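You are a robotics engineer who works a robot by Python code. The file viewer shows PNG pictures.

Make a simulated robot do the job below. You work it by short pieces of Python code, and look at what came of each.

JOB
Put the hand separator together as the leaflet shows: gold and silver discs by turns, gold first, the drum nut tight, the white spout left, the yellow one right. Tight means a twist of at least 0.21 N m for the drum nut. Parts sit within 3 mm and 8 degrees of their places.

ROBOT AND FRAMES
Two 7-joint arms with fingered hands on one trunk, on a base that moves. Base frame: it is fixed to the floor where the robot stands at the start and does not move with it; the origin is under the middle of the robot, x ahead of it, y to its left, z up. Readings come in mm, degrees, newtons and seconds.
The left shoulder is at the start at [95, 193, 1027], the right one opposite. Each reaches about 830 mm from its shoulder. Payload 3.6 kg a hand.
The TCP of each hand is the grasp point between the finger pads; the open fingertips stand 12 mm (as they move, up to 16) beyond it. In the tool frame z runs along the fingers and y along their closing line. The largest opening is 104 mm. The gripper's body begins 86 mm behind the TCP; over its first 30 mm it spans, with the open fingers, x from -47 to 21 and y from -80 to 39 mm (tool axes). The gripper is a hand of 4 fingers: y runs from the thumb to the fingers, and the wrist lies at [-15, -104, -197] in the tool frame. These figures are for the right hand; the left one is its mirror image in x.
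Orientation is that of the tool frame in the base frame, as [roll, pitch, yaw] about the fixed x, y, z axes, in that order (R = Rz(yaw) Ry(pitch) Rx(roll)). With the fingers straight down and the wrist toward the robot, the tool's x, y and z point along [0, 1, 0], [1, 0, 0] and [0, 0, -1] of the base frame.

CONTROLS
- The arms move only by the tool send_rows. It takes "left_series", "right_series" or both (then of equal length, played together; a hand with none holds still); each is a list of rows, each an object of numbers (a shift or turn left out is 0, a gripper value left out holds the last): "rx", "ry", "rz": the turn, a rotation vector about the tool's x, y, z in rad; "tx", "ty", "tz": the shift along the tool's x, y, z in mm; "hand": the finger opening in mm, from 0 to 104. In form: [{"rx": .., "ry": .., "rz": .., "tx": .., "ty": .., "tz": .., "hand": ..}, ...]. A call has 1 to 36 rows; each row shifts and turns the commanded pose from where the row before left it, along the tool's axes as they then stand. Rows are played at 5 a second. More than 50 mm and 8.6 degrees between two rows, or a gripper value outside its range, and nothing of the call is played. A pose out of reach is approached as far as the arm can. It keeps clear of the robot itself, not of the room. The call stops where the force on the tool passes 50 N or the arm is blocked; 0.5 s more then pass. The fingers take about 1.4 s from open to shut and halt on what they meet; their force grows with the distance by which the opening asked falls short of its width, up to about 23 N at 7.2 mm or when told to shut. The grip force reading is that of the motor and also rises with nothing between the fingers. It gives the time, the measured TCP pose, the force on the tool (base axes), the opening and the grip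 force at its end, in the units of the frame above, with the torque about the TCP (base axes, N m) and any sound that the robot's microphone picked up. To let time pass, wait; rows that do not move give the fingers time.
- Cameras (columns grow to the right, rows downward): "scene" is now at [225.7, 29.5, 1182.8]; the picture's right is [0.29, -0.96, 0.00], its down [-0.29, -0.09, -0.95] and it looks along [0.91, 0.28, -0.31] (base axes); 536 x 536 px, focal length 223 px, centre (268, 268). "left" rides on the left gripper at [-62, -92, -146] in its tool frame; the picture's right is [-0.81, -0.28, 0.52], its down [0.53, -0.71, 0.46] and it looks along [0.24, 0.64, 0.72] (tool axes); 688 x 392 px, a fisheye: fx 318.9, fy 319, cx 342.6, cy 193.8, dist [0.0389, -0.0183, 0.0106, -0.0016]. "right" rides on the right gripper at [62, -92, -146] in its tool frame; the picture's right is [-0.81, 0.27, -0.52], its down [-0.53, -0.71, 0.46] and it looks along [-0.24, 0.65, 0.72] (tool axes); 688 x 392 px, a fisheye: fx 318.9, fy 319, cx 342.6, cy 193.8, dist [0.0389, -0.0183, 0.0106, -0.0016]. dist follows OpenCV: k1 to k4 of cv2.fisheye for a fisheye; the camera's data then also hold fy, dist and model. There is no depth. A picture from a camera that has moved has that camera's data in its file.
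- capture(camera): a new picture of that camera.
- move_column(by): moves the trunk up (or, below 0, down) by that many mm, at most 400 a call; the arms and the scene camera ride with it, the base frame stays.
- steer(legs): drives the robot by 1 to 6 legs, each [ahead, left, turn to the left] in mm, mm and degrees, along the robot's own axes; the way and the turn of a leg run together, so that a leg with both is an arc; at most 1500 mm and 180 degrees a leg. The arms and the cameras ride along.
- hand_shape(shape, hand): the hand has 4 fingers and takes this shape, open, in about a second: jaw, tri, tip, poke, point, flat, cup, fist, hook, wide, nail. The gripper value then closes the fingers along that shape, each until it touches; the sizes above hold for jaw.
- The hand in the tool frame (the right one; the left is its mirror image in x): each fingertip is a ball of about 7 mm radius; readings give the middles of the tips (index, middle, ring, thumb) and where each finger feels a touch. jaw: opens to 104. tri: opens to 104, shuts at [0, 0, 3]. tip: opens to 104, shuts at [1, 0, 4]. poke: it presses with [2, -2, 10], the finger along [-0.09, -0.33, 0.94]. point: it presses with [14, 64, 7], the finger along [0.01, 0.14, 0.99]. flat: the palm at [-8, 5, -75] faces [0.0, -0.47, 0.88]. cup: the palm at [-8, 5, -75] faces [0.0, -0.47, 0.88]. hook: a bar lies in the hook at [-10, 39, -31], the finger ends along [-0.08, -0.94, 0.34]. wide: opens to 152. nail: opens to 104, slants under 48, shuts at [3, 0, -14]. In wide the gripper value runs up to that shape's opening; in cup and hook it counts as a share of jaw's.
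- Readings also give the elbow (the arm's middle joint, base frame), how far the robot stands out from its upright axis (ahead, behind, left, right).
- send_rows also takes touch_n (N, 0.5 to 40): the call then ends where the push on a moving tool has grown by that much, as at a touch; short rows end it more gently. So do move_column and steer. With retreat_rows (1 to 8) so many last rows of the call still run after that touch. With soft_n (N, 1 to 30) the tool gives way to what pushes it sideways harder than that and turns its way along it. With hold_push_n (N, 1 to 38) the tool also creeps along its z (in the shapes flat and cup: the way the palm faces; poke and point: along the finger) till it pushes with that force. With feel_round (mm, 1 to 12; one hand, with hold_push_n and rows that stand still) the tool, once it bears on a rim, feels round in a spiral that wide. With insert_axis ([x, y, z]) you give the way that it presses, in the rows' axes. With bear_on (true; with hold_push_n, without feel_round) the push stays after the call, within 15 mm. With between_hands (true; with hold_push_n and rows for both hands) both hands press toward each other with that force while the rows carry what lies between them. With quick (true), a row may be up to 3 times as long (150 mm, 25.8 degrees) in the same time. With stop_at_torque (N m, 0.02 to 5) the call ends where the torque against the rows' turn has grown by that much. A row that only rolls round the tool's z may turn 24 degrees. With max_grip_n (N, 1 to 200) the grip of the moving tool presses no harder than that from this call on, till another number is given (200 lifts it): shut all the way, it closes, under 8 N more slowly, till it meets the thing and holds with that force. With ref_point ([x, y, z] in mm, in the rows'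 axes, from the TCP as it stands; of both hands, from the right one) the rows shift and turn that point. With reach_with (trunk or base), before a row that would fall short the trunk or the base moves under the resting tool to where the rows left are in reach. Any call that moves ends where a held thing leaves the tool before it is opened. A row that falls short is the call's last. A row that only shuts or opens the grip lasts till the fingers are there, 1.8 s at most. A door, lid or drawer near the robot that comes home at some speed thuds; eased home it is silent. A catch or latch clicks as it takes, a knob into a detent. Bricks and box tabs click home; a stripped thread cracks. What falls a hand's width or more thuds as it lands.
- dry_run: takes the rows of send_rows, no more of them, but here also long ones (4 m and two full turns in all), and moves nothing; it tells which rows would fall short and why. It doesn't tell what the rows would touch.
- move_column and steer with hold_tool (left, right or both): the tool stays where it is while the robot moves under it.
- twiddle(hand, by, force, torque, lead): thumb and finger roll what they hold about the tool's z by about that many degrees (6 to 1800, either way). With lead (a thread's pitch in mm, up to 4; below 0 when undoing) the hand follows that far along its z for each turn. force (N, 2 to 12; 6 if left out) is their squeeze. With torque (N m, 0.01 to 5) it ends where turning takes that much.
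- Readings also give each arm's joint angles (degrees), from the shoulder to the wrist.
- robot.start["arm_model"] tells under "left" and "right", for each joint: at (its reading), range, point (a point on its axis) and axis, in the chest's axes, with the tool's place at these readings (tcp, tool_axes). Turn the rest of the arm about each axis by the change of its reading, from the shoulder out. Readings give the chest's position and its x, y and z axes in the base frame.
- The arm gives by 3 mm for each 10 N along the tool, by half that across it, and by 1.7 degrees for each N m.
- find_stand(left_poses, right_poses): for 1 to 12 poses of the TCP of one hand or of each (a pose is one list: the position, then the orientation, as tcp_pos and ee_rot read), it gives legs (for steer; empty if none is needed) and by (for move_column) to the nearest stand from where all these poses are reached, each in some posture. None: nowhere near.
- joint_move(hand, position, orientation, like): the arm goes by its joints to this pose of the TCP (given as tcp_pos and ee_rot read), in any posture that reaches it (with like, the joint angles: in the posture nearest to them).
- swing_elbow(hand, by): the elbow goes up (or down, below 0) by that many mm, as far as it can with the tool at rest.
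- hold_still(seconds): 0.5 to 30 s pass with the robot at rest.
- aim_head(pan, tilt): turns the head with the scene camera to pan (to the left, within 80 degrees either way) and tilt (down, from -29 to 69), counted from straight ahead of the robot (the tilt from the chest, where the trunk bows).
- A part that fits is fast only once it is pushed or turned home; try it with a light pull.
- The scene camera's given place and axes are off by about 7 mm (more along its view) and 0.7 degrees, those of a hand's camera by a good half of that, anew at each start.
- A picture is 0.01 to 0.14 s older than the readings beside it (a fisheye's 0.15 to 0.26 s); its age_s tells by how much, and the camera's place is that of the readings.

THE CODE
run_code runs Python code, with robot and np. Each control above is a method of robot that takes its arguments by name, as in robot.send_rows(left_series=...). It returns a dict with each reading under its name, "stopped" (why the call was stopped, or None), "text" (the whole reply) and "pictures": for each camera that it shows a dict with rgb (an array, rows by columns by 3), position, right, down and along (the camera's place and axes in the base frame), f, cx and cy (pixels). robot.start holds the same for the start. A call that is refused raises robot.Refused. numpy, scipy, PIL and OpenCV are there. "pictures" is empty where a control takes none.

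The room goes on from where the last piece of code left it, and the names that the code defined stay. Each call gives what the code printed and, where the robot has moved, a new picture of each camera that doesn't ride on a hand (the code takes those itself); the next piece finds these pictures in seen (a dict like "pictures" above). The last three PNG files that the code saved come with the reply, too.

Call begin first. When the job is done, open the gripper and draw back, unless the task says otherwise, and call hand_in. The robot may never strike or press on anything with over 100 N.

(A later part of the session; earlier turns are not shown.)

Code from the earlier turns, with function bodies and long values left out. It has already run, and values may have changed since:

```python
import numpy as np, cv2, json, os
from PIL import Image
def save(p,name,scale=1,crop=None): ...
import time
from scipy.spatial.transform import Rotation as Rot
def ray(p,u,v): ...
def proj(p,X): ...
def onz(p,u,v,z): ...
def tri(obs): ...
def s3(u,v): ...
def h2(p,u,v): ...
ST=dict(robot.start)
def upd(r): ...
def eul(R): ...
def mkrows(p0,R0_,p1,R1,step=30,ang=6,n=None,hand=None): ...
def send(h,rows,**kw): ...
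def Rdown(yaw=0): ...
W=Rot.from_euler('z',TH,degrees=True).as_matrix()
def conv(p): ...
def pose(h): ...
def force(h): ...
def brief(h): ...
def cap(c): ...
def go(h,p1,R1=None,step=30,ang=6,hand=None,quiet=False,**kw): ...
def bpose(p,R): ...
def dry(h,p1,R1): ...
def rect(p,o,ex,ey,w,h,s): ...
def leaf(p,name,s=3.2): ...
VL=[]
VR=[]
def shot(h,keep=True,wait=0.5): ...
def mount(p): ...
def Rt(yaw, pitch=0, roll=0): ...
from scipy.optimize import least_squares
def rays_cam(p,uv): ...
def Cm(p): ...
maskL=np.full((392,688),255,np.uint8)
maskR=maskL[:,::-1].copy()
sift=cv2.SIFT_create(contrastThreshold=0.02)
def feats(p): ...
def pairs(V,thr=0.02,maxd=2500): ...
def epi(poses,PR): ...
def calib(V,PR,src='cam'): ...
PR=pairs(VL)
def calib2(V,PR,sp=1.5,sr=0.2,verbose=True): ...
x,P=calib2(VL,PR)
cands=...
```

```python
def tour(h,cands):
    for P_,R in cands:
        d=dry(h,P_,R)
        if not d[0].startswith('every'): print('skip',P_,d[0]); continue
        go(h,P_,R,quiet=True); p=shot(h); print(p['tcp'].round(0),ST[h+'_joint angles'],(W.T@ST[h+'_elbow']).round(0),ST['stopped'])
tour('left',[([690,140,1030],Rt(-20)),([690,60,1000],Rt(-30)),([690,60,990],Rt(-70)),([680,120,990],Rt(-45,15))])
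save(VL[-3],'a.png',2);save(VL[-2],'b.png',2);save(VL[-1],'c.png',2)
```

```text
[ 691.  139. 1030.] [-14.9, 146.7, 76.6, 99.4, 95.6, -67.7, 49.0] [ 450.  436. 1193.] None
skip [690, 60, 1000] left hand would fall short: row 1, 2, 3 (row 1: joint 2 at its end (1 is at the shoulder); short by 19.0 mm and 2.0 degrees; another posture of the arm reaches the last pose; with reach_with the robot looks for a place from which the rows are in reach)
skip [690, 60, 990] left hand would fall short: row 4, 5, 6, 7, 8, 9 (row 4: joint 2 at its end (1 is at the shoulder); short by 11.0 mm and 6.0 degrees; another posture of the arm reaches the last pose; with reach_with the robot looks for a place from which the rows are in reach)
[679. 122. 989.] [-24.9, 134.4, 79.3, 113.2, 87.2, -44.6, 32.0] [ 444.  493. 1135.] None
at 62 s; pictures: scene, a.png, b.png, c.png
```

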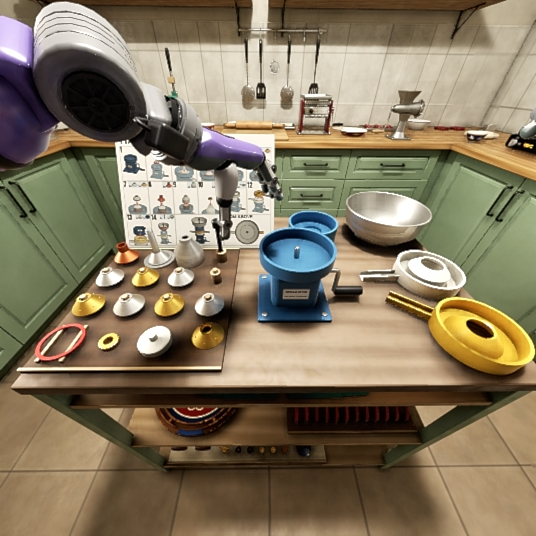

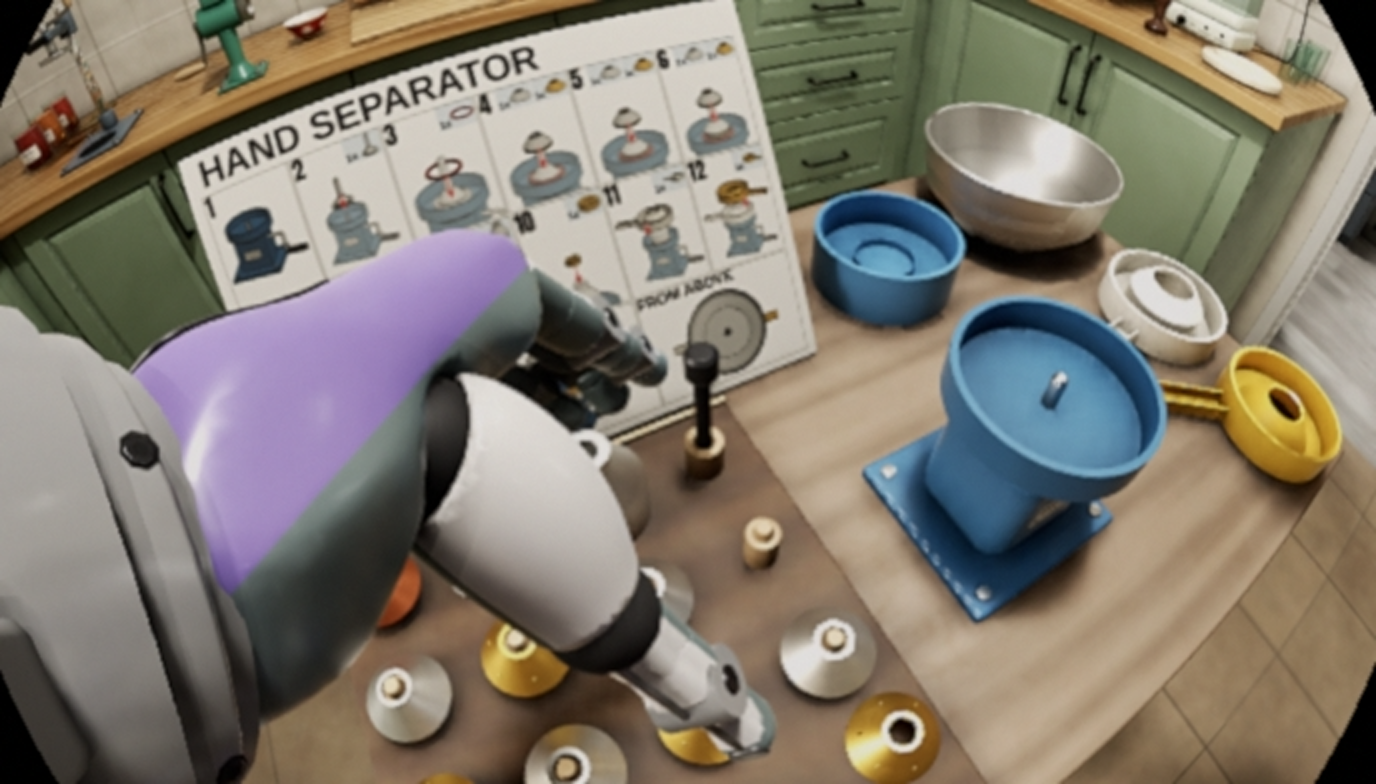

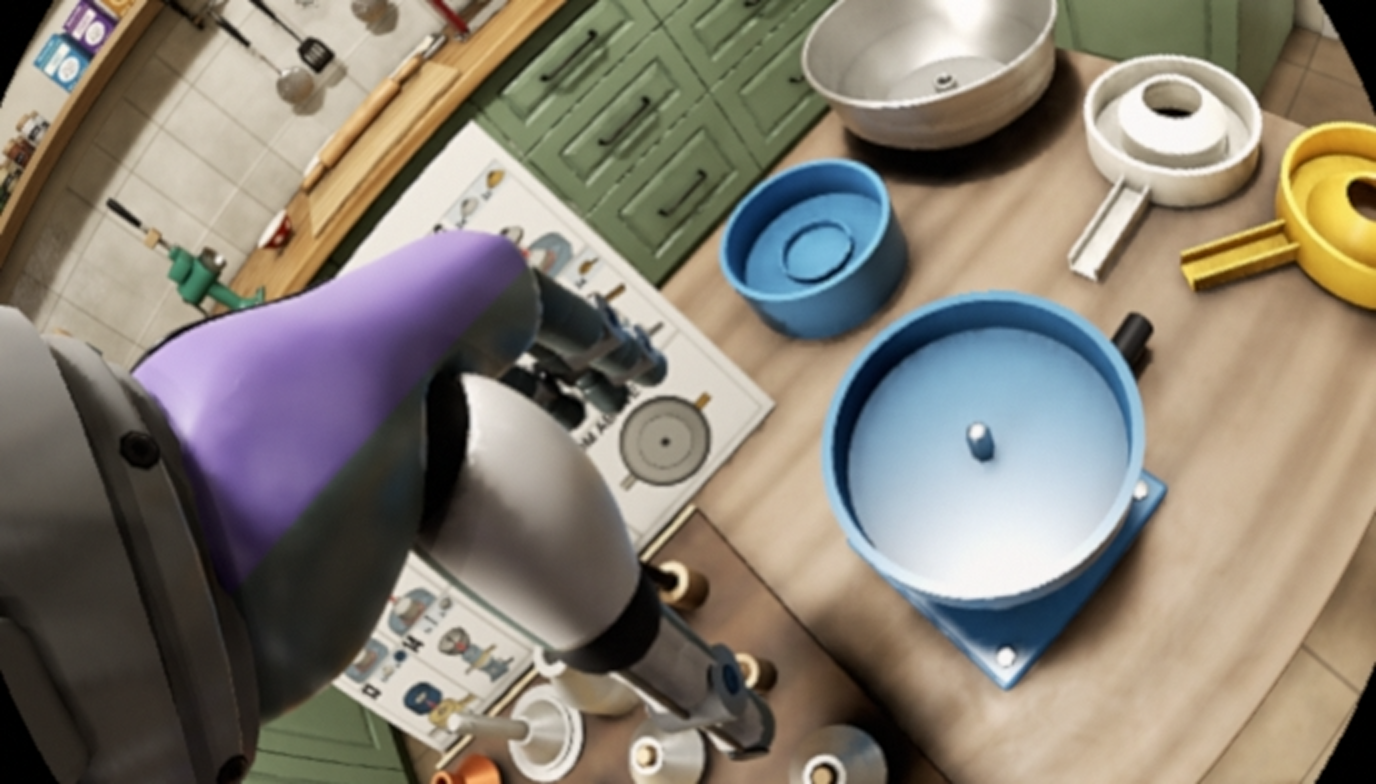

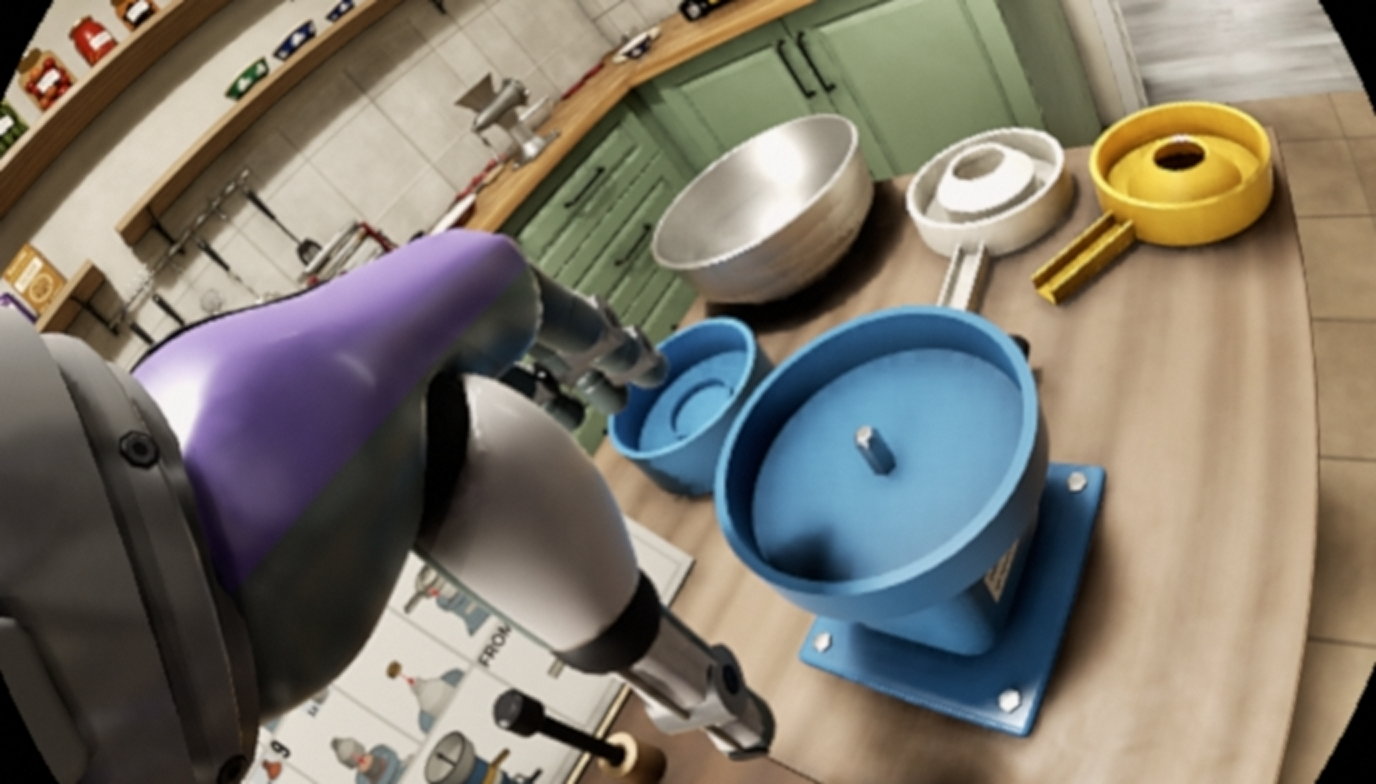

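```python
def zoom(p,X,half=30,s=8):
    u,v=proj(p,X)[0]
    M=np.array([[s,0,-(u-half)*s],[0,s,-(v-half)*s]],float)
    return cv2.warpAffine(p['rgb'],M,(2*half*s,2*half*s),flags=cv2.INTER_CUBIC)
Image.fromarray(np.hstack([zoom(VL[i],[689,40,905],25,10) for i in(-1,-2,-3)])).save('a.png')
go('left',[600,450,1020],Rt(-20))
tour('right',[([600,-200,1060],Rt(0)),([650,-100,1060],Rt(0)),([650,-20,1050],Rt(30)),([700,-250,1020],Rt(0,20)),([680,-330,1000],Rt(10,0,0)),([650,-300,1000],Rt(45,0,0))])
save(VR[-2],'b.png',2);save(VR[-1],'c.png',2)
```

```text
L t=64 p [ 599.8  451.  1018.3] z [ 0.002 -0.004 -1.   ] yaw -20.0 F [ 0.2  0.  -0.3] T [-0.   -0.01  0.01] gap 103.7 gf 0.1 stop: None
    ["left joints allow a turn about the tool's z of: [120.0, -160.0]"]
[ 601. -197. 1060.] [139.9, 69.3, -57.8, 114.0, -93.1, 101.7, -138.6] [ 344. -378. 1070.] None
[ 650. -103. 1058.] [141.3, 51.9, -63.2, 109.4, -99.7, 102.1, -127.4] [ 423. -325. 1093.] None
[ 651.  -18. 1051.] [139.1, 44.1, -61.9, 105.4, -91.6, 91.8, -147.5] [ 456. -296. 1088.] None
[ 701. -250. 1021.] [123.6, 77.9, -58.6, 112.2, -110.7, 68.2, -145.7] [ 311. -393. 1035.] None
skip [680, -330, 1000] right hand would fall short: row 4 (row 4: joint 7 at its end (1 is at the shoulder); short by 14.0 mm and 4.0 degrees; another posture of the arm reaches the last pose; with reach_with the robot looks for a place from which the rows are in reach)
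skip [650, -300, 1000] right hand would fall short: row 4, 5, 6, 7, 8, 9 (row 4: joint 7 at its end (1 is at the shoulder); short by 6.0 mm and 4.0 degrees; another posture of the arm reaches the last pose; with reach_with the robot looks for a place from which the rows are in reach)
at 73 s; pictures: scene, a.png, b.png, c.png
```

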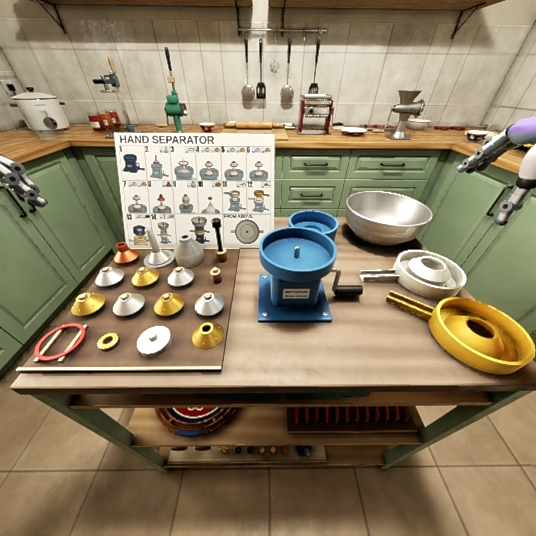

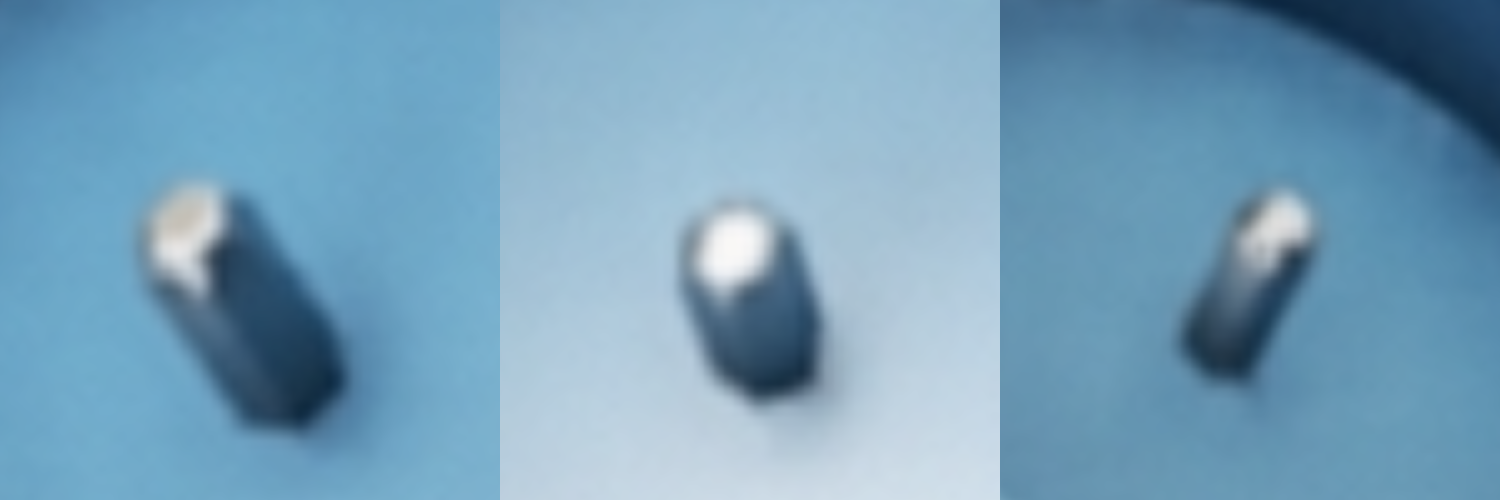

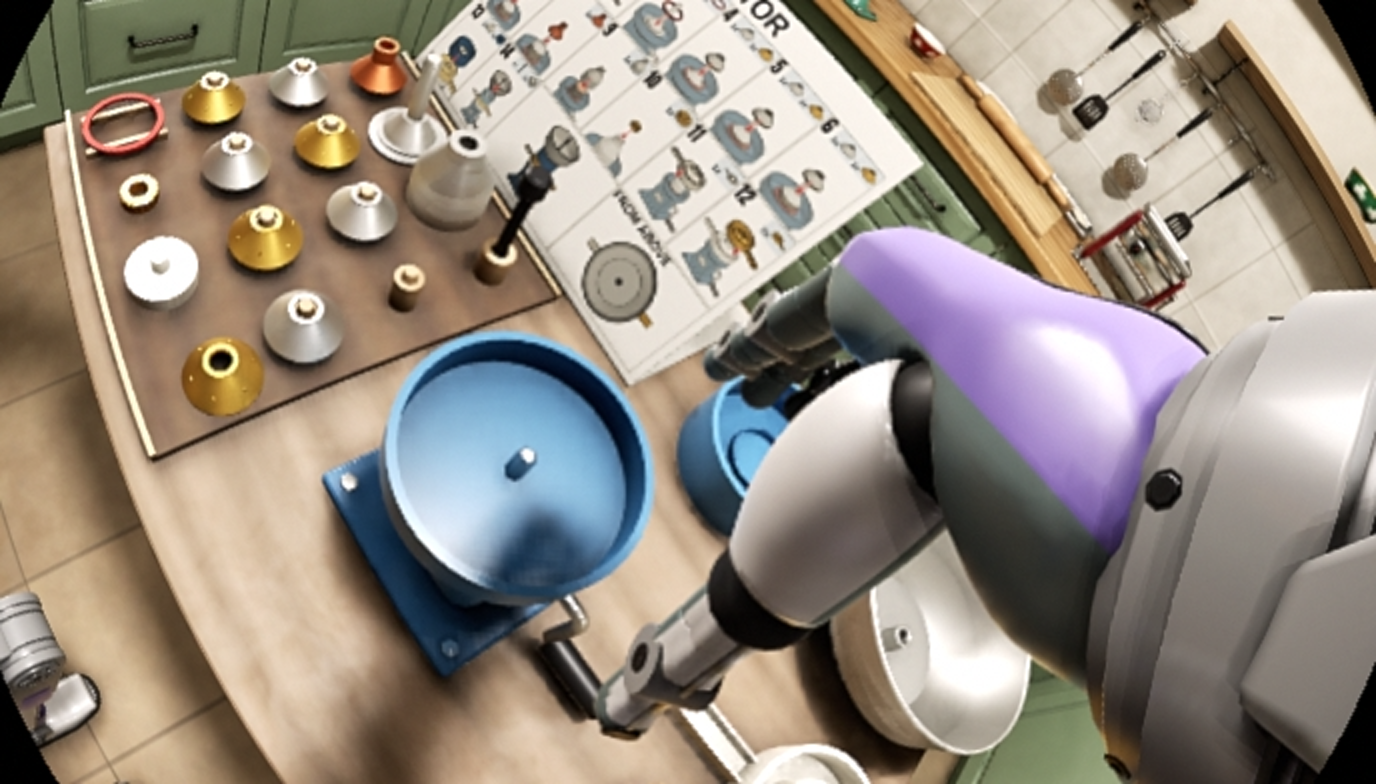

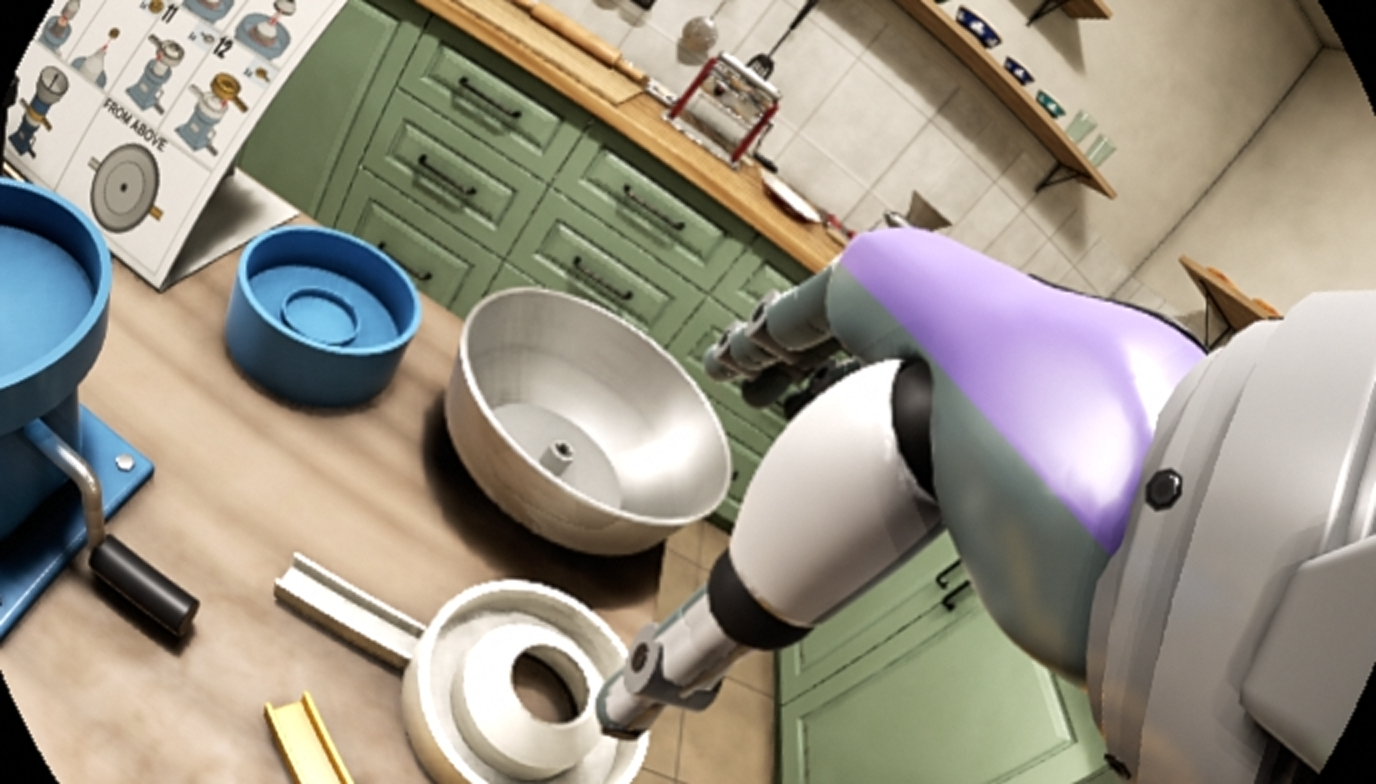

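```python
NOM={}
for h,V in(('left',VL),('right',VR)):
    t=np.mean([mount(p)[0] for p in V],0);M=Rot.from_matrix([mount(p)[1] for p in V]).mean().as_matrix()
    print(h,t,np.std([mount(p)[0] for p in V],0)); NOM[h]=(t,M)
NOM['left']=(np.array([-62,-92,-146.]),NOM['left'][1])
Fx=np.diag([-1,1,1.])
print(np.degrees(Rot.from_matrix(NOM['right'][1].T@(Fx@NOM['left'][1]@Fx)).as_rotvec()))
NOM['right']=(np.array([62,-92,-146.]),NOM['right'][1])
def prior(p):
    t,M=NOM[p['hand']]
    R2=Cm(p)@M.T; R=Rot.from_matrix([R2,p['R']]).mean().as_matrix()
    return (p['tcp']+p['position']-R@t)/2,R
def campose(h,T,R,x):
    t,M=NOM[h]
    return T+R@(t+x[:3]),R@Rot.from_rotvec(np.radians(x[3:6])).as_matrix()@M
def pack(PR,minn=8,maxn=80):
    I=[];J=[];A=[];B=[]
    rs=np.random.RandomState(0)
    for i,j,r1,r2 in PR:
        if len(r1)<minn: continue
        k=rs.permutation(len(r1))[:maxn]
        I+=[i]*len(k);J+=[j]*len(k);A.append(r1[k]);B.append(r2[k])
    return np.array(I),np.array(J),np.vstack(A),np.vstack(B)
def epi2(O,C,K):
    I,J,A,B=K
    w1=np.einsum('nij,nj->ni',C[I],A);w2=np.einsum('nij,nj->ni',C[J],B);b=O[J]-O[I];b/=np.linalg.norm(b,axis=1)[:,None]
    n1=np.cross(b,w1);n2=np.cross(b,w2)
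    return (n1*w2).sum(1)/np.sqrt((n1**2).sum(1)+(n2**2).sum(1))*319
def rob(e): return np.sign(e)*np.sqrt(np.log1p(e**2))
MX={}
def ba(V,sp=0.8,sr=0.08):
    K=pack(pairs(V)); pri=[prior(p) for p in V]; n=len(V); print('matches',len(K[0]))
    def tools(x): 
        y=x[12:].reshape(-1,6); dR=Rot.from_rotvec(np.radians(y[:,3:])).as_matrix()
        return [(T+y[i,:3],dR[i]@R) for i,(T,R) in enumerate(pri)]
    def cams(x):
        c=[campose(p['hand'],T,R,x[:6] if p['hand']=='left' else x[6:12]) for p,(T,R) in zip(V,tools(x))]
        return np.array([a for a,b in c]),np.array([b for a,b in c])
    def f(x):
        y=x[12:].reshape(-1,6)
        return np.concatenate([rob(epi2(*cams(x),K)/0.3),x[:3]/3,x[3:6]/.4,x[6:9]/3,x[9:12]/.4,(y[:,:3]/sp).ravel(),(y[:,3:]/sr).ravel()])
    s=least_squares(f,np.zeros(12+6*n),max_nfev=40)
    sd=np.sqrt(np.diag(np.linalg.inv(s.jac.T@s.jac)))
    print('L',s.x[:6],sd[:6]);print('R',s.x[6:12],sd[6:12]);print('px',np.median(np.abs(epi2(*cams(s.x),K))),'resid sd',s.x[12:].reshape(-1,6).std(0))
    MX['left']=s.x[:6];MX['right']=s.x[6:12]
    O,C=cams(s.x);out=[]
    for i,(p,(T,R)) in enumerate(zip(V,tools(s.x))):
        q=dict(p);q.update(position=O[i],right=C[i][:,0],down=C[i][:,1],along=C[i][:,2],tcp=T,R=R);out.append(q)
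    return out
t0=time.time();KF=ba(VL+VR);print(time.time()-t0)
```

```text
left [ -61.9665  -91.6735 -146.1287] [0.8636 0.7327 1.2114]
right [  62.2467  -92.4266 -145.2931] [0.4161 0.51   1.5686]
[-0.0051 -0.0576 -0.0325]
matches 10837
L [-3.665   3.7954  4.2114 -0.0541 -0.1575 -0.2813] [0.3716 0.38   0.6573 0.0346 0.0342 0.0557]
R [ 1.6655 -3.1842  1.6786 -0.2134 -0.0463 -0.3128] [0.8921 0.6956 0.815  0.0545 0.0551 0.0716]
px 0.13383370756497523 resid sd [0.3549 0.5501 0.4434 0.0472 0.0436 0.0372]
35.41717457771301
at 73 s; pictures: none, as the robot has not moved
```

```python
np.set_printoptions(precision=2,suppress=True,linewidth=170)
a,b,c=KF[1],KF[4],KF[6]
pts={'S_2_1':[(a,721,362),(b,786,636)],'G_2_2':[(a,862,331),(b,805,484),(c,661,508)],'S_2_3':[(a,1025,295),(b,819,353),(c,775,438)],'peg':[(a,1187,262),(b,828,249),(c,899,362)],
'G_3_1':[(a,707,505),(b,951,645),(c,599,685)],'S_3_2':[(a,869,485),(b,958,476),(c,712,630)],'G_3_3':[(a,1056,459),(b,956,333),(c,838,566)],'S_3_4':[(a,1244,423),(b,947,222),(c,974,487)],
'G0':[(a,1290,588),(b,1049,212),(c,1050,593)],'nut':[(a,884,680),(b,1121,483)],'hood':[(a,981,129),(b,671,341),(c,696,308)],'tube':[(a,820,150),(b,622,448)],'top':[(a,722,240),(KF[8],758,571)],'plug':[(a,1124,16),(b,660,199),(c,787,185)],
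'spindle':[(c,1228,156),(KF[16],866,434),(KF[15],977,431),(KF[14],1061,378)],'ring':[(b,1127,650),(a,722,678)]}
for k,v in pts.items(): print(k,*tri([h2(*o) for o in v]))
```

```text
S_2_1 [732.37 460.99 821.34] [0.3, 0.3]
G_2_2 [731.6  379.35 822.13] [0.5, 0.1, 0.6]
S_2_3 [731.96 296.88 822.21] [0.7, 1.2, 0.6]
peg [732.49 214.43 820.13] [1.3, 1.8, 1.2]
G_3_1 [648.92 461.32 821.95] [0.5, 0.6, 1.0]
S_3_2 [650.17 378.6  820.64] [0.8, 0.5, 0.6]
G_3_3 [649.15 296.93 823.42] [0.4, 0.5, 0.6]
S_3_4 [649.67 215.27 823.96] [0.6, 0.5, 0.6]
G0 [584.59 206.67 808.59] [0.5, 0.4, 0.7]
nut [567.45 378.92 794.9 ] [0.5, 0.5]
hood [814.77 296.78 857.18] [0.0, 0.5, 0.5]
tube [813.12 378.49 877.42] [2.0, 2.0]
top [815.53 461.51 831.4 ] [0.2, 0.2]
plug [815.67 214.18 900.68] [0.9, 1.9, 1.1]
spindle [686.15  40.31 915.93] [0.4, 0.7, 0.5, 0.3]
ring [567.34 461.26 791.05] [0.5, 0.5]
at 73 s; pictures: none, as the robot has not moved
```

```python
from scipy.ndimage import map_coordinates, gaussian_filter
def circ(c,n=72,tilt=None):
    t=np.linspace(0,2*np.pi,n,endpoint=False)
    X=np.stack([c[0]+c[3]*np.cos(t),c[1]+c[3]*np.sin(t),np.full(n,float(c[2]))],1)
    if len(c)>4: X[:,2]+=c[3]*(c[4]*np.cos(t)+c[5]*np.sin(t))
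    return X
def lab(p):
    if 'lab' not in p: p['lab']=gaussian_filter(p['rgb'].astype(np.float32),(0.5,0.5,0))
    return p['lab']
def edges(p,uv,nrm,w,usemask=True):
    s=np.arange(-w,w+.01,0.25)
    Q=uv[:,None,:]+s[None,:,None]*nrm[:,None,:]
    I=lab(p);v=np.stack([map_coordinates(I[:,:,k],[Q[...,1],Q[...,0]],order=1,mode='nearest') for k in range(3)],-1)
    g=np.linalg.norm(v[:,4:]-v[:,:-4],axis=2);g=gaussian_filter(g,(0,1));k=g.argmax(1);st=g.max(1)
    ok=(k>0)&(k<g.shape[1]-1)&(st>8)
    H,Wd=I.shape[:2]
    ok&=(uv[:,0]>4)&(uv[:,0]<Wd-5)&(uv[:,1]>4)&(uv[:,1]<H-5)
    if usemask and p.get('hand'):
        m=maskL if p['hand']=='left' else maskR
        ok&=m[np.clip(uv[:,1].astype(int),0,H-1),np.clip(uv[:,0].astype(int),0,Wd-1)]>0
    return uv+s[2:-2][k][:,None]*nrm,ok
def fitc(V,c0,fix=(),ws=(4,3,2,1.5),side=None,usemask=True,n=72,lim=0.2):
    c=np.array(c0,float);free=[i for i in range(len(c)) if i not in fix]
    for w in ws:
        D=[]
        for p in V:
            X=circ(c,n);uv=proj(p,X);tg=np.roll(uv,-1,0)-np.roll(uv,1,0);nr=np.stack([tg[:,1],-tg[:,0]],1);nr/=np.linalg.norm(nr,axis=1)[:,None]
            e,ok=edges(p,uv,nr,w,usemask)
            if side is not None:
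                rad=X[:,:2]-c[:2];rad/=np.linalg.norm(rad,axis=1)[:,None];tc=p['position']-X;tc/=np.linalg.norm(tc,axis=1)[:,None]
                if side=='near': ok&=(rad*tc[:,:2]).sum(1)>lim*np.linalg.norm(tc[:,:2],axis=1)
                elif side=='far': ok&=(rad*tc[:,:2]).sum(1)<-lim*np.linalg.norm(tc[:,:2],axis=1)
                else: ok&=((rad*tc[:,:2]).sum(1)*np.sin(np.radians(side))+tc[:,2]*np.cos(np.radians(side)))>0.05
            D.append((p,e,nr,ok))
        def f(y):
            cc=c.copy();cc[free]=y;X=circ(cc,n)
            return np.concatenate([((proj(p,X)-e)*nr).sum(1)[ok] for p,e,nr,ok in D])
        s=least_squares(f,c[free],loss='cauchy',f_scale=0.4);c[free]=s.x
    return c,round(float(np.median(np.abs(s.fun))),2),len(s.fun)
def over(p,cs,X=None,half=60,s=4,pts=None):
    if X is None: X=cs[0][:3]
    u,v=proj(p,X)[0];im=zoom(p,X,half,s).copy()
    cols=[(0,255,0),(255,0,255),(0,255,255),(255,0,0),(0,0,255),(255,255,0)]
    for i,c in enumerate(cs):
        for q in proj(p,circ(c,48)):
            cv2.circle(im,(int(round((q[0]-u+half)*s)),int(round((q[1]-v+half)*s))),1,cols[i%6],-1)
    if pts is not None:
        for q in proj(p,pts): cv2.drawMarker(im,(int(round((q[0]-u+half)*s)),int(round((q[1]-v+half)*s))),(255,0,0),cv2.MARKER_CROSS,9,1)
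    return im
def sheet(ims,name,cols=3):
    while len(ims)%cols: ims.append(np.zeros_like(ims[0]))
    Image.fromarray(np.vstack([np.hstack(ims[i:i+cols]) for i in range(0,len(ims),cols)])).save(name)
def good(X,V=None,maxd=480):
    out=[]
    for p in (V or KF):
        u,v=proj(p,X)[0]
        if 15<u<673 and 15<v<377 and (maskL if p['hand']=='left' else maskR)[int(v),int(u)] and np.linalg.norm(p['position']-X[:3])<maxd: out.append(p)
    return out
GA=[567.5,650,732,814.5];GL=[461.3,379,296.8,214.5]
DISC={'G0':(584.6,206.7),'G1':(650,296.8),'G2':(732,379),'G3':(650,461.3),'S0':(650,214.5),'S1':(732,296.8),'S2':(650,379),'S3':(732,461.3)}
FIT={}
for k,(A_,L_) in DISC.items():
    z=786 if k=='G0' else 796
    V=good(np.array([A_,L_,z]));c=fitc(V,[A_,L_,z,31],side=48,ws=(6,4,3,2,1.5));t=fitc(V,[A_,L_,z+23,12.5],ws=(2,2,1.5))
    FIT[k]=(c[0],t[0]);print(k,c,t)
sheet([over(KF[i],FIT[k],half=50,s=5) for k in('G0','S0') for i in(0,1,4)],'a.png')
```

```text
G0 (array([584.65, 206.6 , 787.9 ,  29.05]), 0.23, 590) (array([584.79, 206.48, 808.61,  12.35]), 0.24, 676)
G1 (array([649.92, 297.09, 799.08,  29.08]), 0.24, 708) (array([649.95, 296.92, 820.22,  12.35]), 0.24, 758)
G2 (array([731.86, 379.34, 799.33,  29.05]), 0.23, 624) (array([731.99, 379.29, 820.53,  12.27]), 0.22, 676)
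G3 (array([649.8 , 461.49, 798.87,  29.18]), 0.24, 425) (array([649.63, 461.25, 820.65,  12.13]), 0.25, 408)
S0 (array([650.  , 214.9 , 799.12,  29.14]), 0.25, 674) (array([650.1 , 214.75, 820.35,  12.38]), 0.25, 848)
S1 (array([732.06, 297.21, 799.22,  29.13]), 0.24, 667) (array([732.08, 297.06, 820.63,  12.36]), 0.24, 746)
S2 (array([649.89, 379.28, 799.11,  29.21]), 0.25, 487) (array([649.78, 379.12, 820.55,  12.33]), 0.24, 500)
S3 (array([731.87, 461.51, 799.34,  29.26]), 0.24, 320) (array([731.95, 461.49, 820.62,  12.26]), 0.25, 371)
at 73 s; pictures: a.png
```

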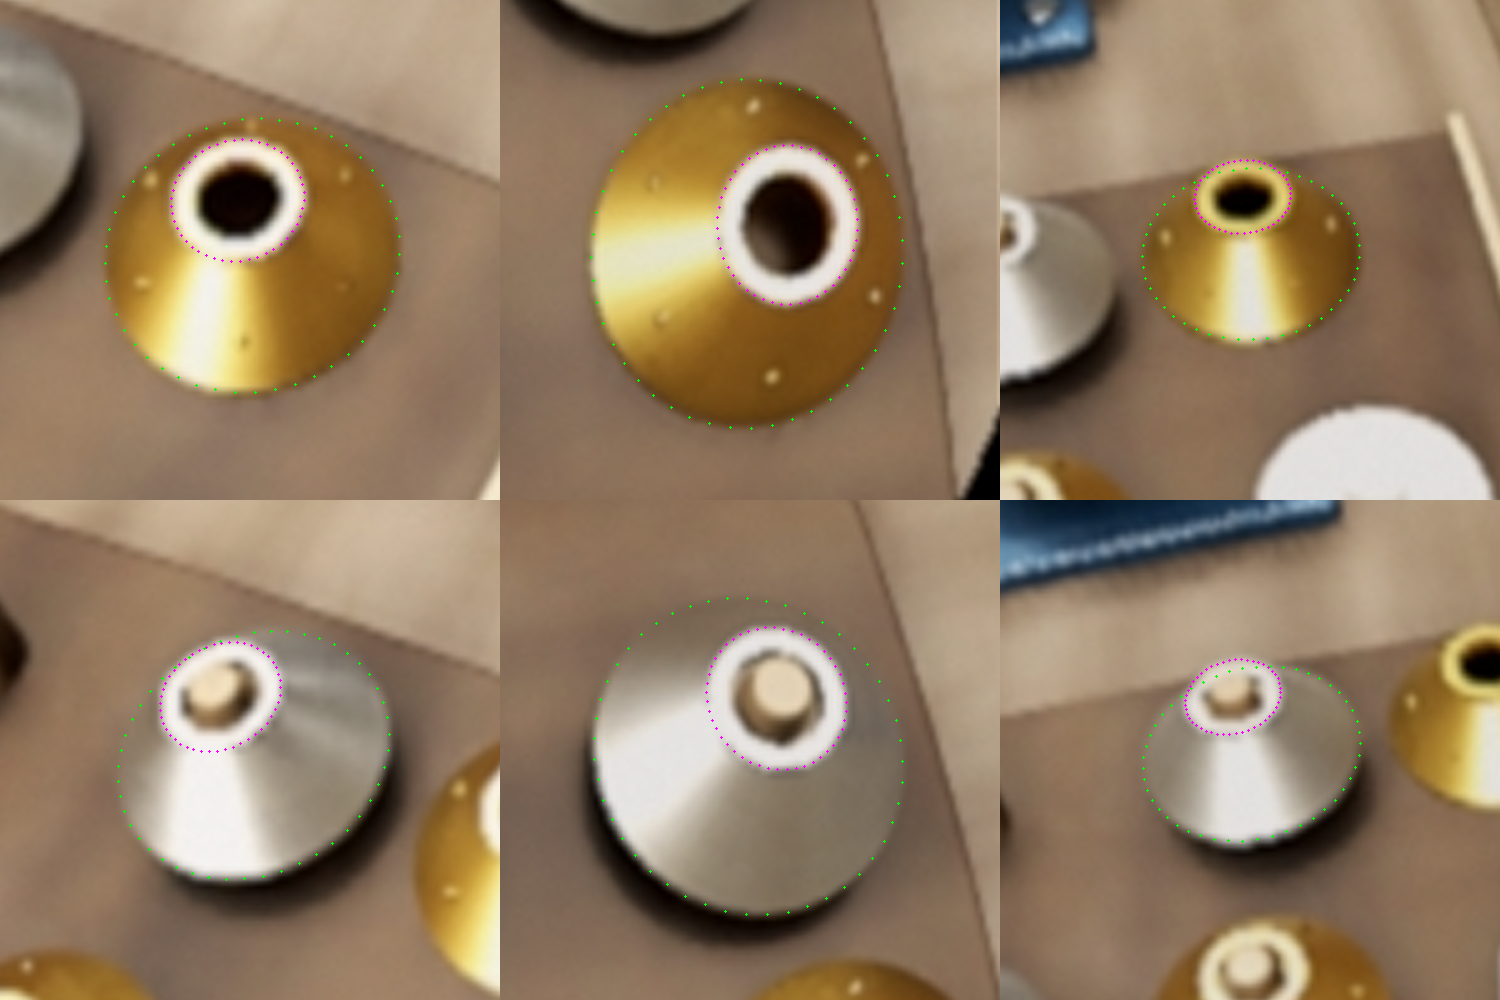

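```python
def F(name,c0,side=None,ws=(4,3,2,1.5),maxd=480,fix=(),V=None,lim=0.2):
    V=good(np.array(c0[:3]),V,maxd=maxd);c=fitc(V,c0,side=side,ws=ws,fix=fix,lim=lim);FIT[name]=c[0];print(name,c,len(V));return c[0]
F('ring_o',[567.4,461.3,792,36]);F('ring_i',[567.4,461.3,792,30],ws=(2,2,1.5))
F('nut_o',[567.4,379,796,16],ws=(2,2,1.5));F('nut_i',[567.4,379,796,8],ws=(2,2,1.5))
F('float',[567.4,297,803,29])
F('base_o',[814.5,379,790,38]);F('base_m',[814.5,379,793,30],ws=(2,2,1.5),side='near');F('base_t',[814.5,379,815,11],ws=(2,2,1.5));F('tube',[814.5,379,878,6],ws=(2,2,1.5),side='far')
F('hood_t',[814.5,297,857,14],ws=(3,2,1.5));F('hood_i',[814.5,297,857,7.5],ws=(2,2,1.5));F('hood_b',[814.5,297,786,35],side='near')
F('top_b',[814.5,461.3,799,29],side=48);F('top_t',[814.5,461.3,832,11],ws=(2,2,1.5))
F('plug',[814.5,214.5,901,9],ws=(3,2,1.5),side='far')
F('rim_o',[686,40,918,75],side='far');F('rim_i',[686,40,918,70],ws=(2,2,1.5));F('floor',[686,40,895,70],side='far');F('spin',[686,40,916,4],ws=(2,2,1.5))
sheet([over(KF[i],[FIT[k] for k in ks],X=X,half=62,s=4) for ks,X in((('base_o','base_m','base_t','tube'),[814,379,825]),(('hood_t','hood_i','hood_b'),[814,297,820])) for i in(1,9,8)],'a.png')
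sheet([over(KF[i],[FIT[k] for k in ks],half=50,s=5) for ks,i in((('ring_o','ring_i'),4),(('ring_o','ring_i'),19),(('nut_o','nut_i'),19),(('float',),19),(('top_b','top_t'),9),(('plug',),9))],'b.png')
sheet([over(KF[i],[FIT[k] for k in('rim_o','rim_i','floor','spin')],half=100,s=3) for i in(15,16)],'c.png',2)
```

```text
ring_o (array([567.55, 461.56, 798.58,  36.03]), 0.24, 276) 5
ring_i (array([567.52, 461.63, 798.12,  30.27]), 0.22, 264) 5
nut_o (array([567.81, 379.  , 796.79,  15.52]), 0.24, 485) 9
nut_i (array([567.63, 379.14, 798.23,   8.02]), 0.25, 561) 9
float (array([567.8 , 296.82, 801.2 ,  27.44]), 0.25, 577) 10
base_o (array([814.02, 379.25, 792.11,  38.46]), 0.25, 585) 9
base_m (array([813.94, 379.29, 792.87,  31.18]), 0.24, 244) 9
base_t (array([813.59, 378.76, 815.93,  11.24]), 0.18, 388) 9
tube (array([813.3 , 378.78, 881.08,   6.84]), 0.19, 112) 6
hood_t (array([814.08, 297.23, 857.9 ,  16.17]), 0.24, 563) 9
hood_i (array([814.09, 297.24, 857.96,   7.77]), 0.24, 646) 9
hood_b (array([813.63, 297.16, 786.73,  35.16]), 0.23, 200) 10
top_b (array([813.69, 461.41, 799.31,  28.76]), 0.23, 300) 7
top_t (array([813.61, 460.45, 833.51,  10.46]), 0.21, 299) 7
plug (array([814.09, 215.09, 903.99,   9.93]), 0.24, 376) 13
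rim_o (array([686.48,  40.71, 918.68,  70.98]), 0.23, 279) 8
rim_i (array([686.39,  40.68, 918.49,  71.11]), 0.24, 517) 8
floor (array([686.5 ,  40.74, 893.76,  65.93]), 0.22, 301) 8
spin (array([686.28,  40.67, 916.93,   3.3 ]), 0.26, 475) 8
at 73 s; pictures: a.png, b.png, c.png
```

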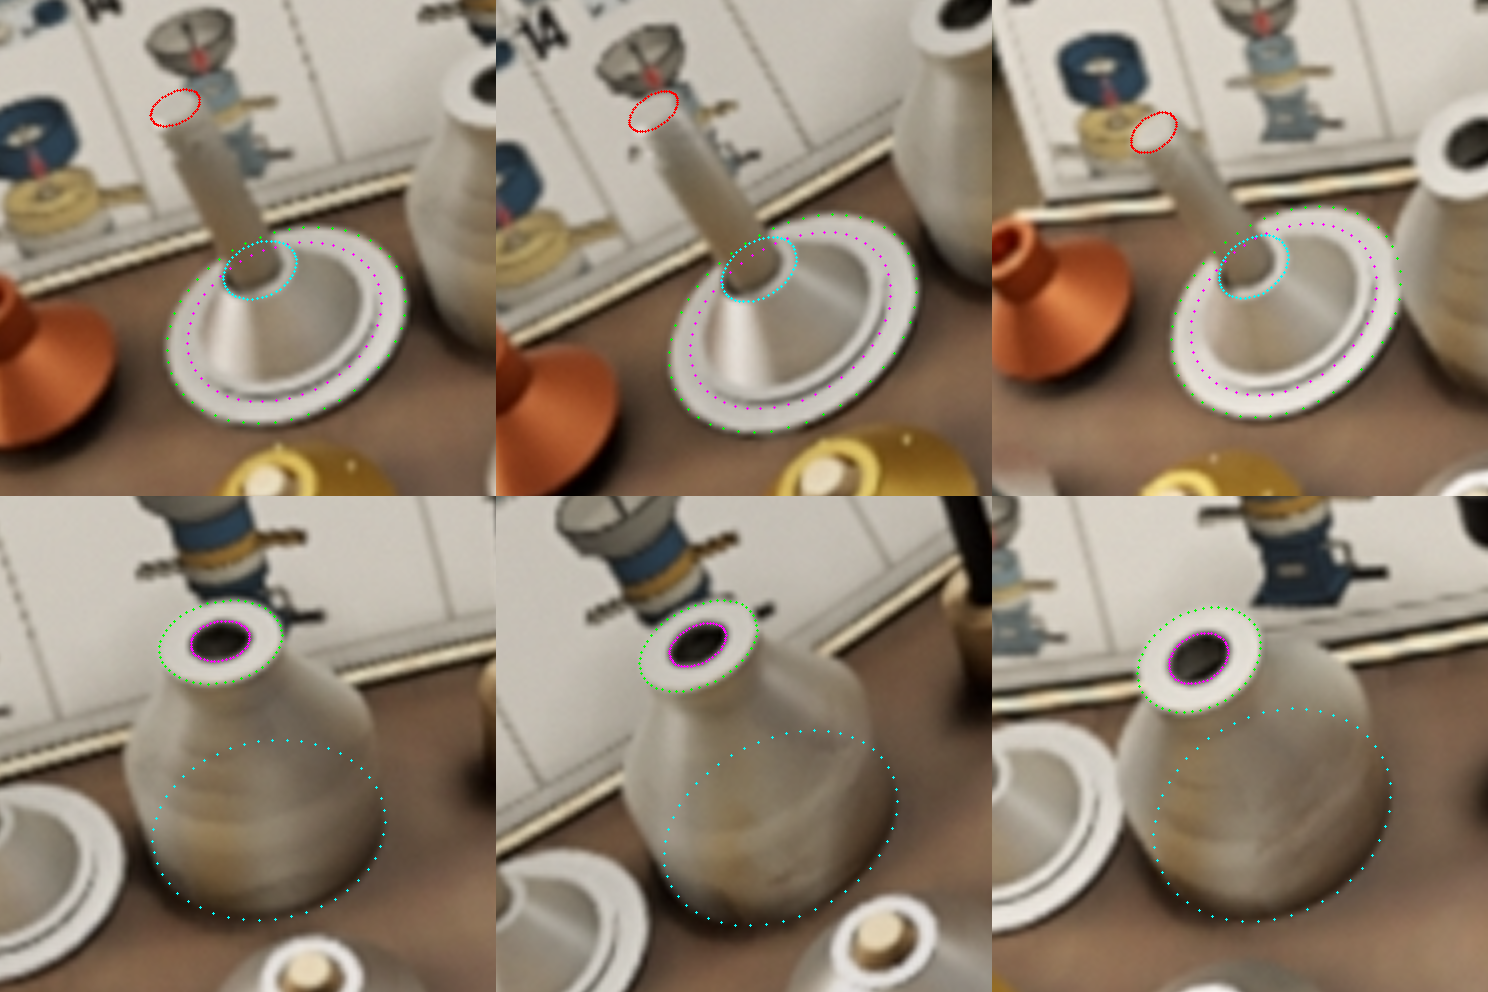

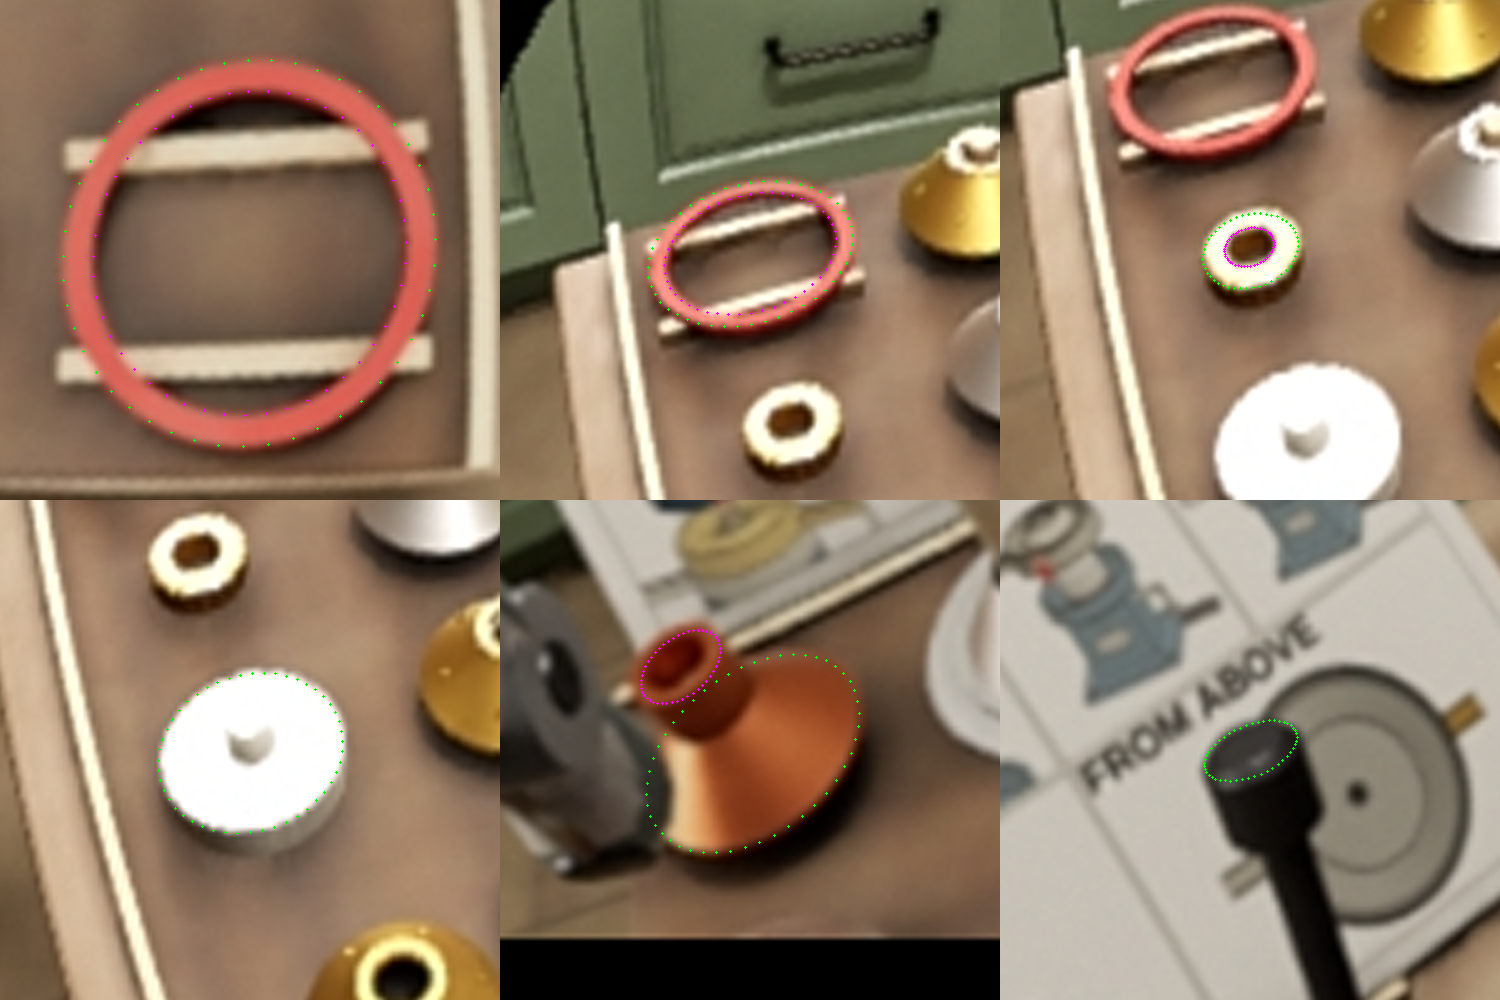

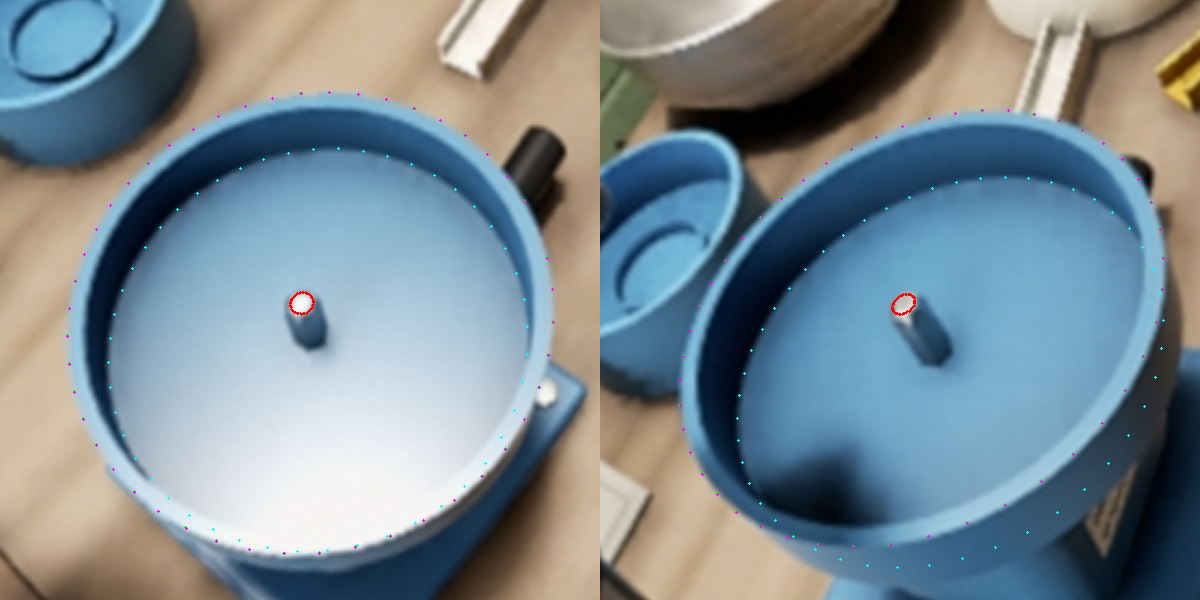

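```python
def chest():
    return W.T@np.array(ST['chest position']),W.T@np.array(ST['chest axes']).T
CH=[]
def logch():
    c,R=chest();b=W.T@np.array(ST['robot x, y, heading'][:2]+[0]);CH.append((ST['trunk travel left (down, up)'][1],c-b,R))
    print(ST['trunk travel left (down, up)'],c-b,np.degrees(np.arcsin(-R[2,0])),b,ST['robot x, y, heading'][2],ST['stands out'])
logch()
for i in range(2):
    upd(robot.move_column(by=100));logch();brief('left');brief('right')
AM=robot.start['arm_model']
def fk(h,q,full=False):
    m=AM[h];R=np.eye(3);t=np.zeros(3);pts=[];axs=[]
    for i in range(7):
        a=np.array(m['axis'][i]);a=a/np.linalg.norm(a);p=np.array(m['point'][i])
        pts.append(R@p+t);axs.append(R@a)
        th=np.radians(q[i]-m['at'][i]);K=np.array([[0,-a[2],a[1]],[a[2],0,-a[0]],[-a[1],a[0],0]]);Ri=np.eye(3)+np.sin(th)*K+(1-np.cos(th))*K@K
        t=t+R@(p-Ri@p);R=R@Ri
    P=R@np.array(m['tcp'])+t;Ro=R@np.array(m['tool_axes']).T
    return (P,Ro,np.array(pts),np.array(axs)) if full else (P,Ro)
for h in('left','right'):
    c,R=chest();P_,Ro=fk(h,ST[h+'_joint angles']);print(c+R@P_,pose(h)[0],np.degrees(Rot.from_matrix((R@Ro).T@pose(h)[1]).as_rotvec()))
```

```text
[-254.0, 282.0] [  80.01    0.39 1036.9 ] 36.6410566679374 [130.42  98.41   0.  ] 15.8 [642.0, 291.0, 563.0, 561.0]
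[-354.0, 182.0] [  63.4     1.03 1131.  ] 31.453069567217007 [130.45  98.51   0.  ] 15.8 [641.0, 272.0, 560.0, 554.0]
L t=75 p [ 604.4  450.3 1119.7] z [ 0. -0. -1.] yaw -20.0 F [ 0.2  0.  -0.3] T [ 0.   -0.02  0.03] gap 103.7 gf 0.1 stop: None
R t=75 p [ 700.  -250.  1117.7] z [ 0.34  0.01 -0.94] yaw 0.3 F [ 0.  -0.3 -0.1] T [ 0.01 -0.    0.01] gap 103.7 gf 0.1 stop: None
[-454.0, 82.0] [  38.77    0.61 1233.9 ] 22.674784378824633 [130.42  98.41   0.  ] 15.8 [641.0, 260.0, 550.0, 545.0]
L t=76 p [ 603.3  450.8 1219.6] z [-0.   -0.01 -1.  ] yaw -20.3 F [-0.5  0.6  0.8] T [-0.03 -0.    0.02] gap 103.7 gf 0.0 stop: None
R t=76 p [ 700.2 -249.8 1217.4] z [ 0.34  0.01 -0.94] yaw 0.3 F [ 0.3 -0.4  0.6] T [ 0.02  0.02 -0.01] gap 103.7 gf 0.1 stop: None
[ 603.37  449.53 1219.57] [ 603.28  450.82 1219.6 ] [-0.09  0.    0.14]
[ 700.55 -250.28 1217.6 ] [ 700.17 -249.85 1217.4 ] [-0.02  0.02  0.08]
at 76 s; pictures: scene
```

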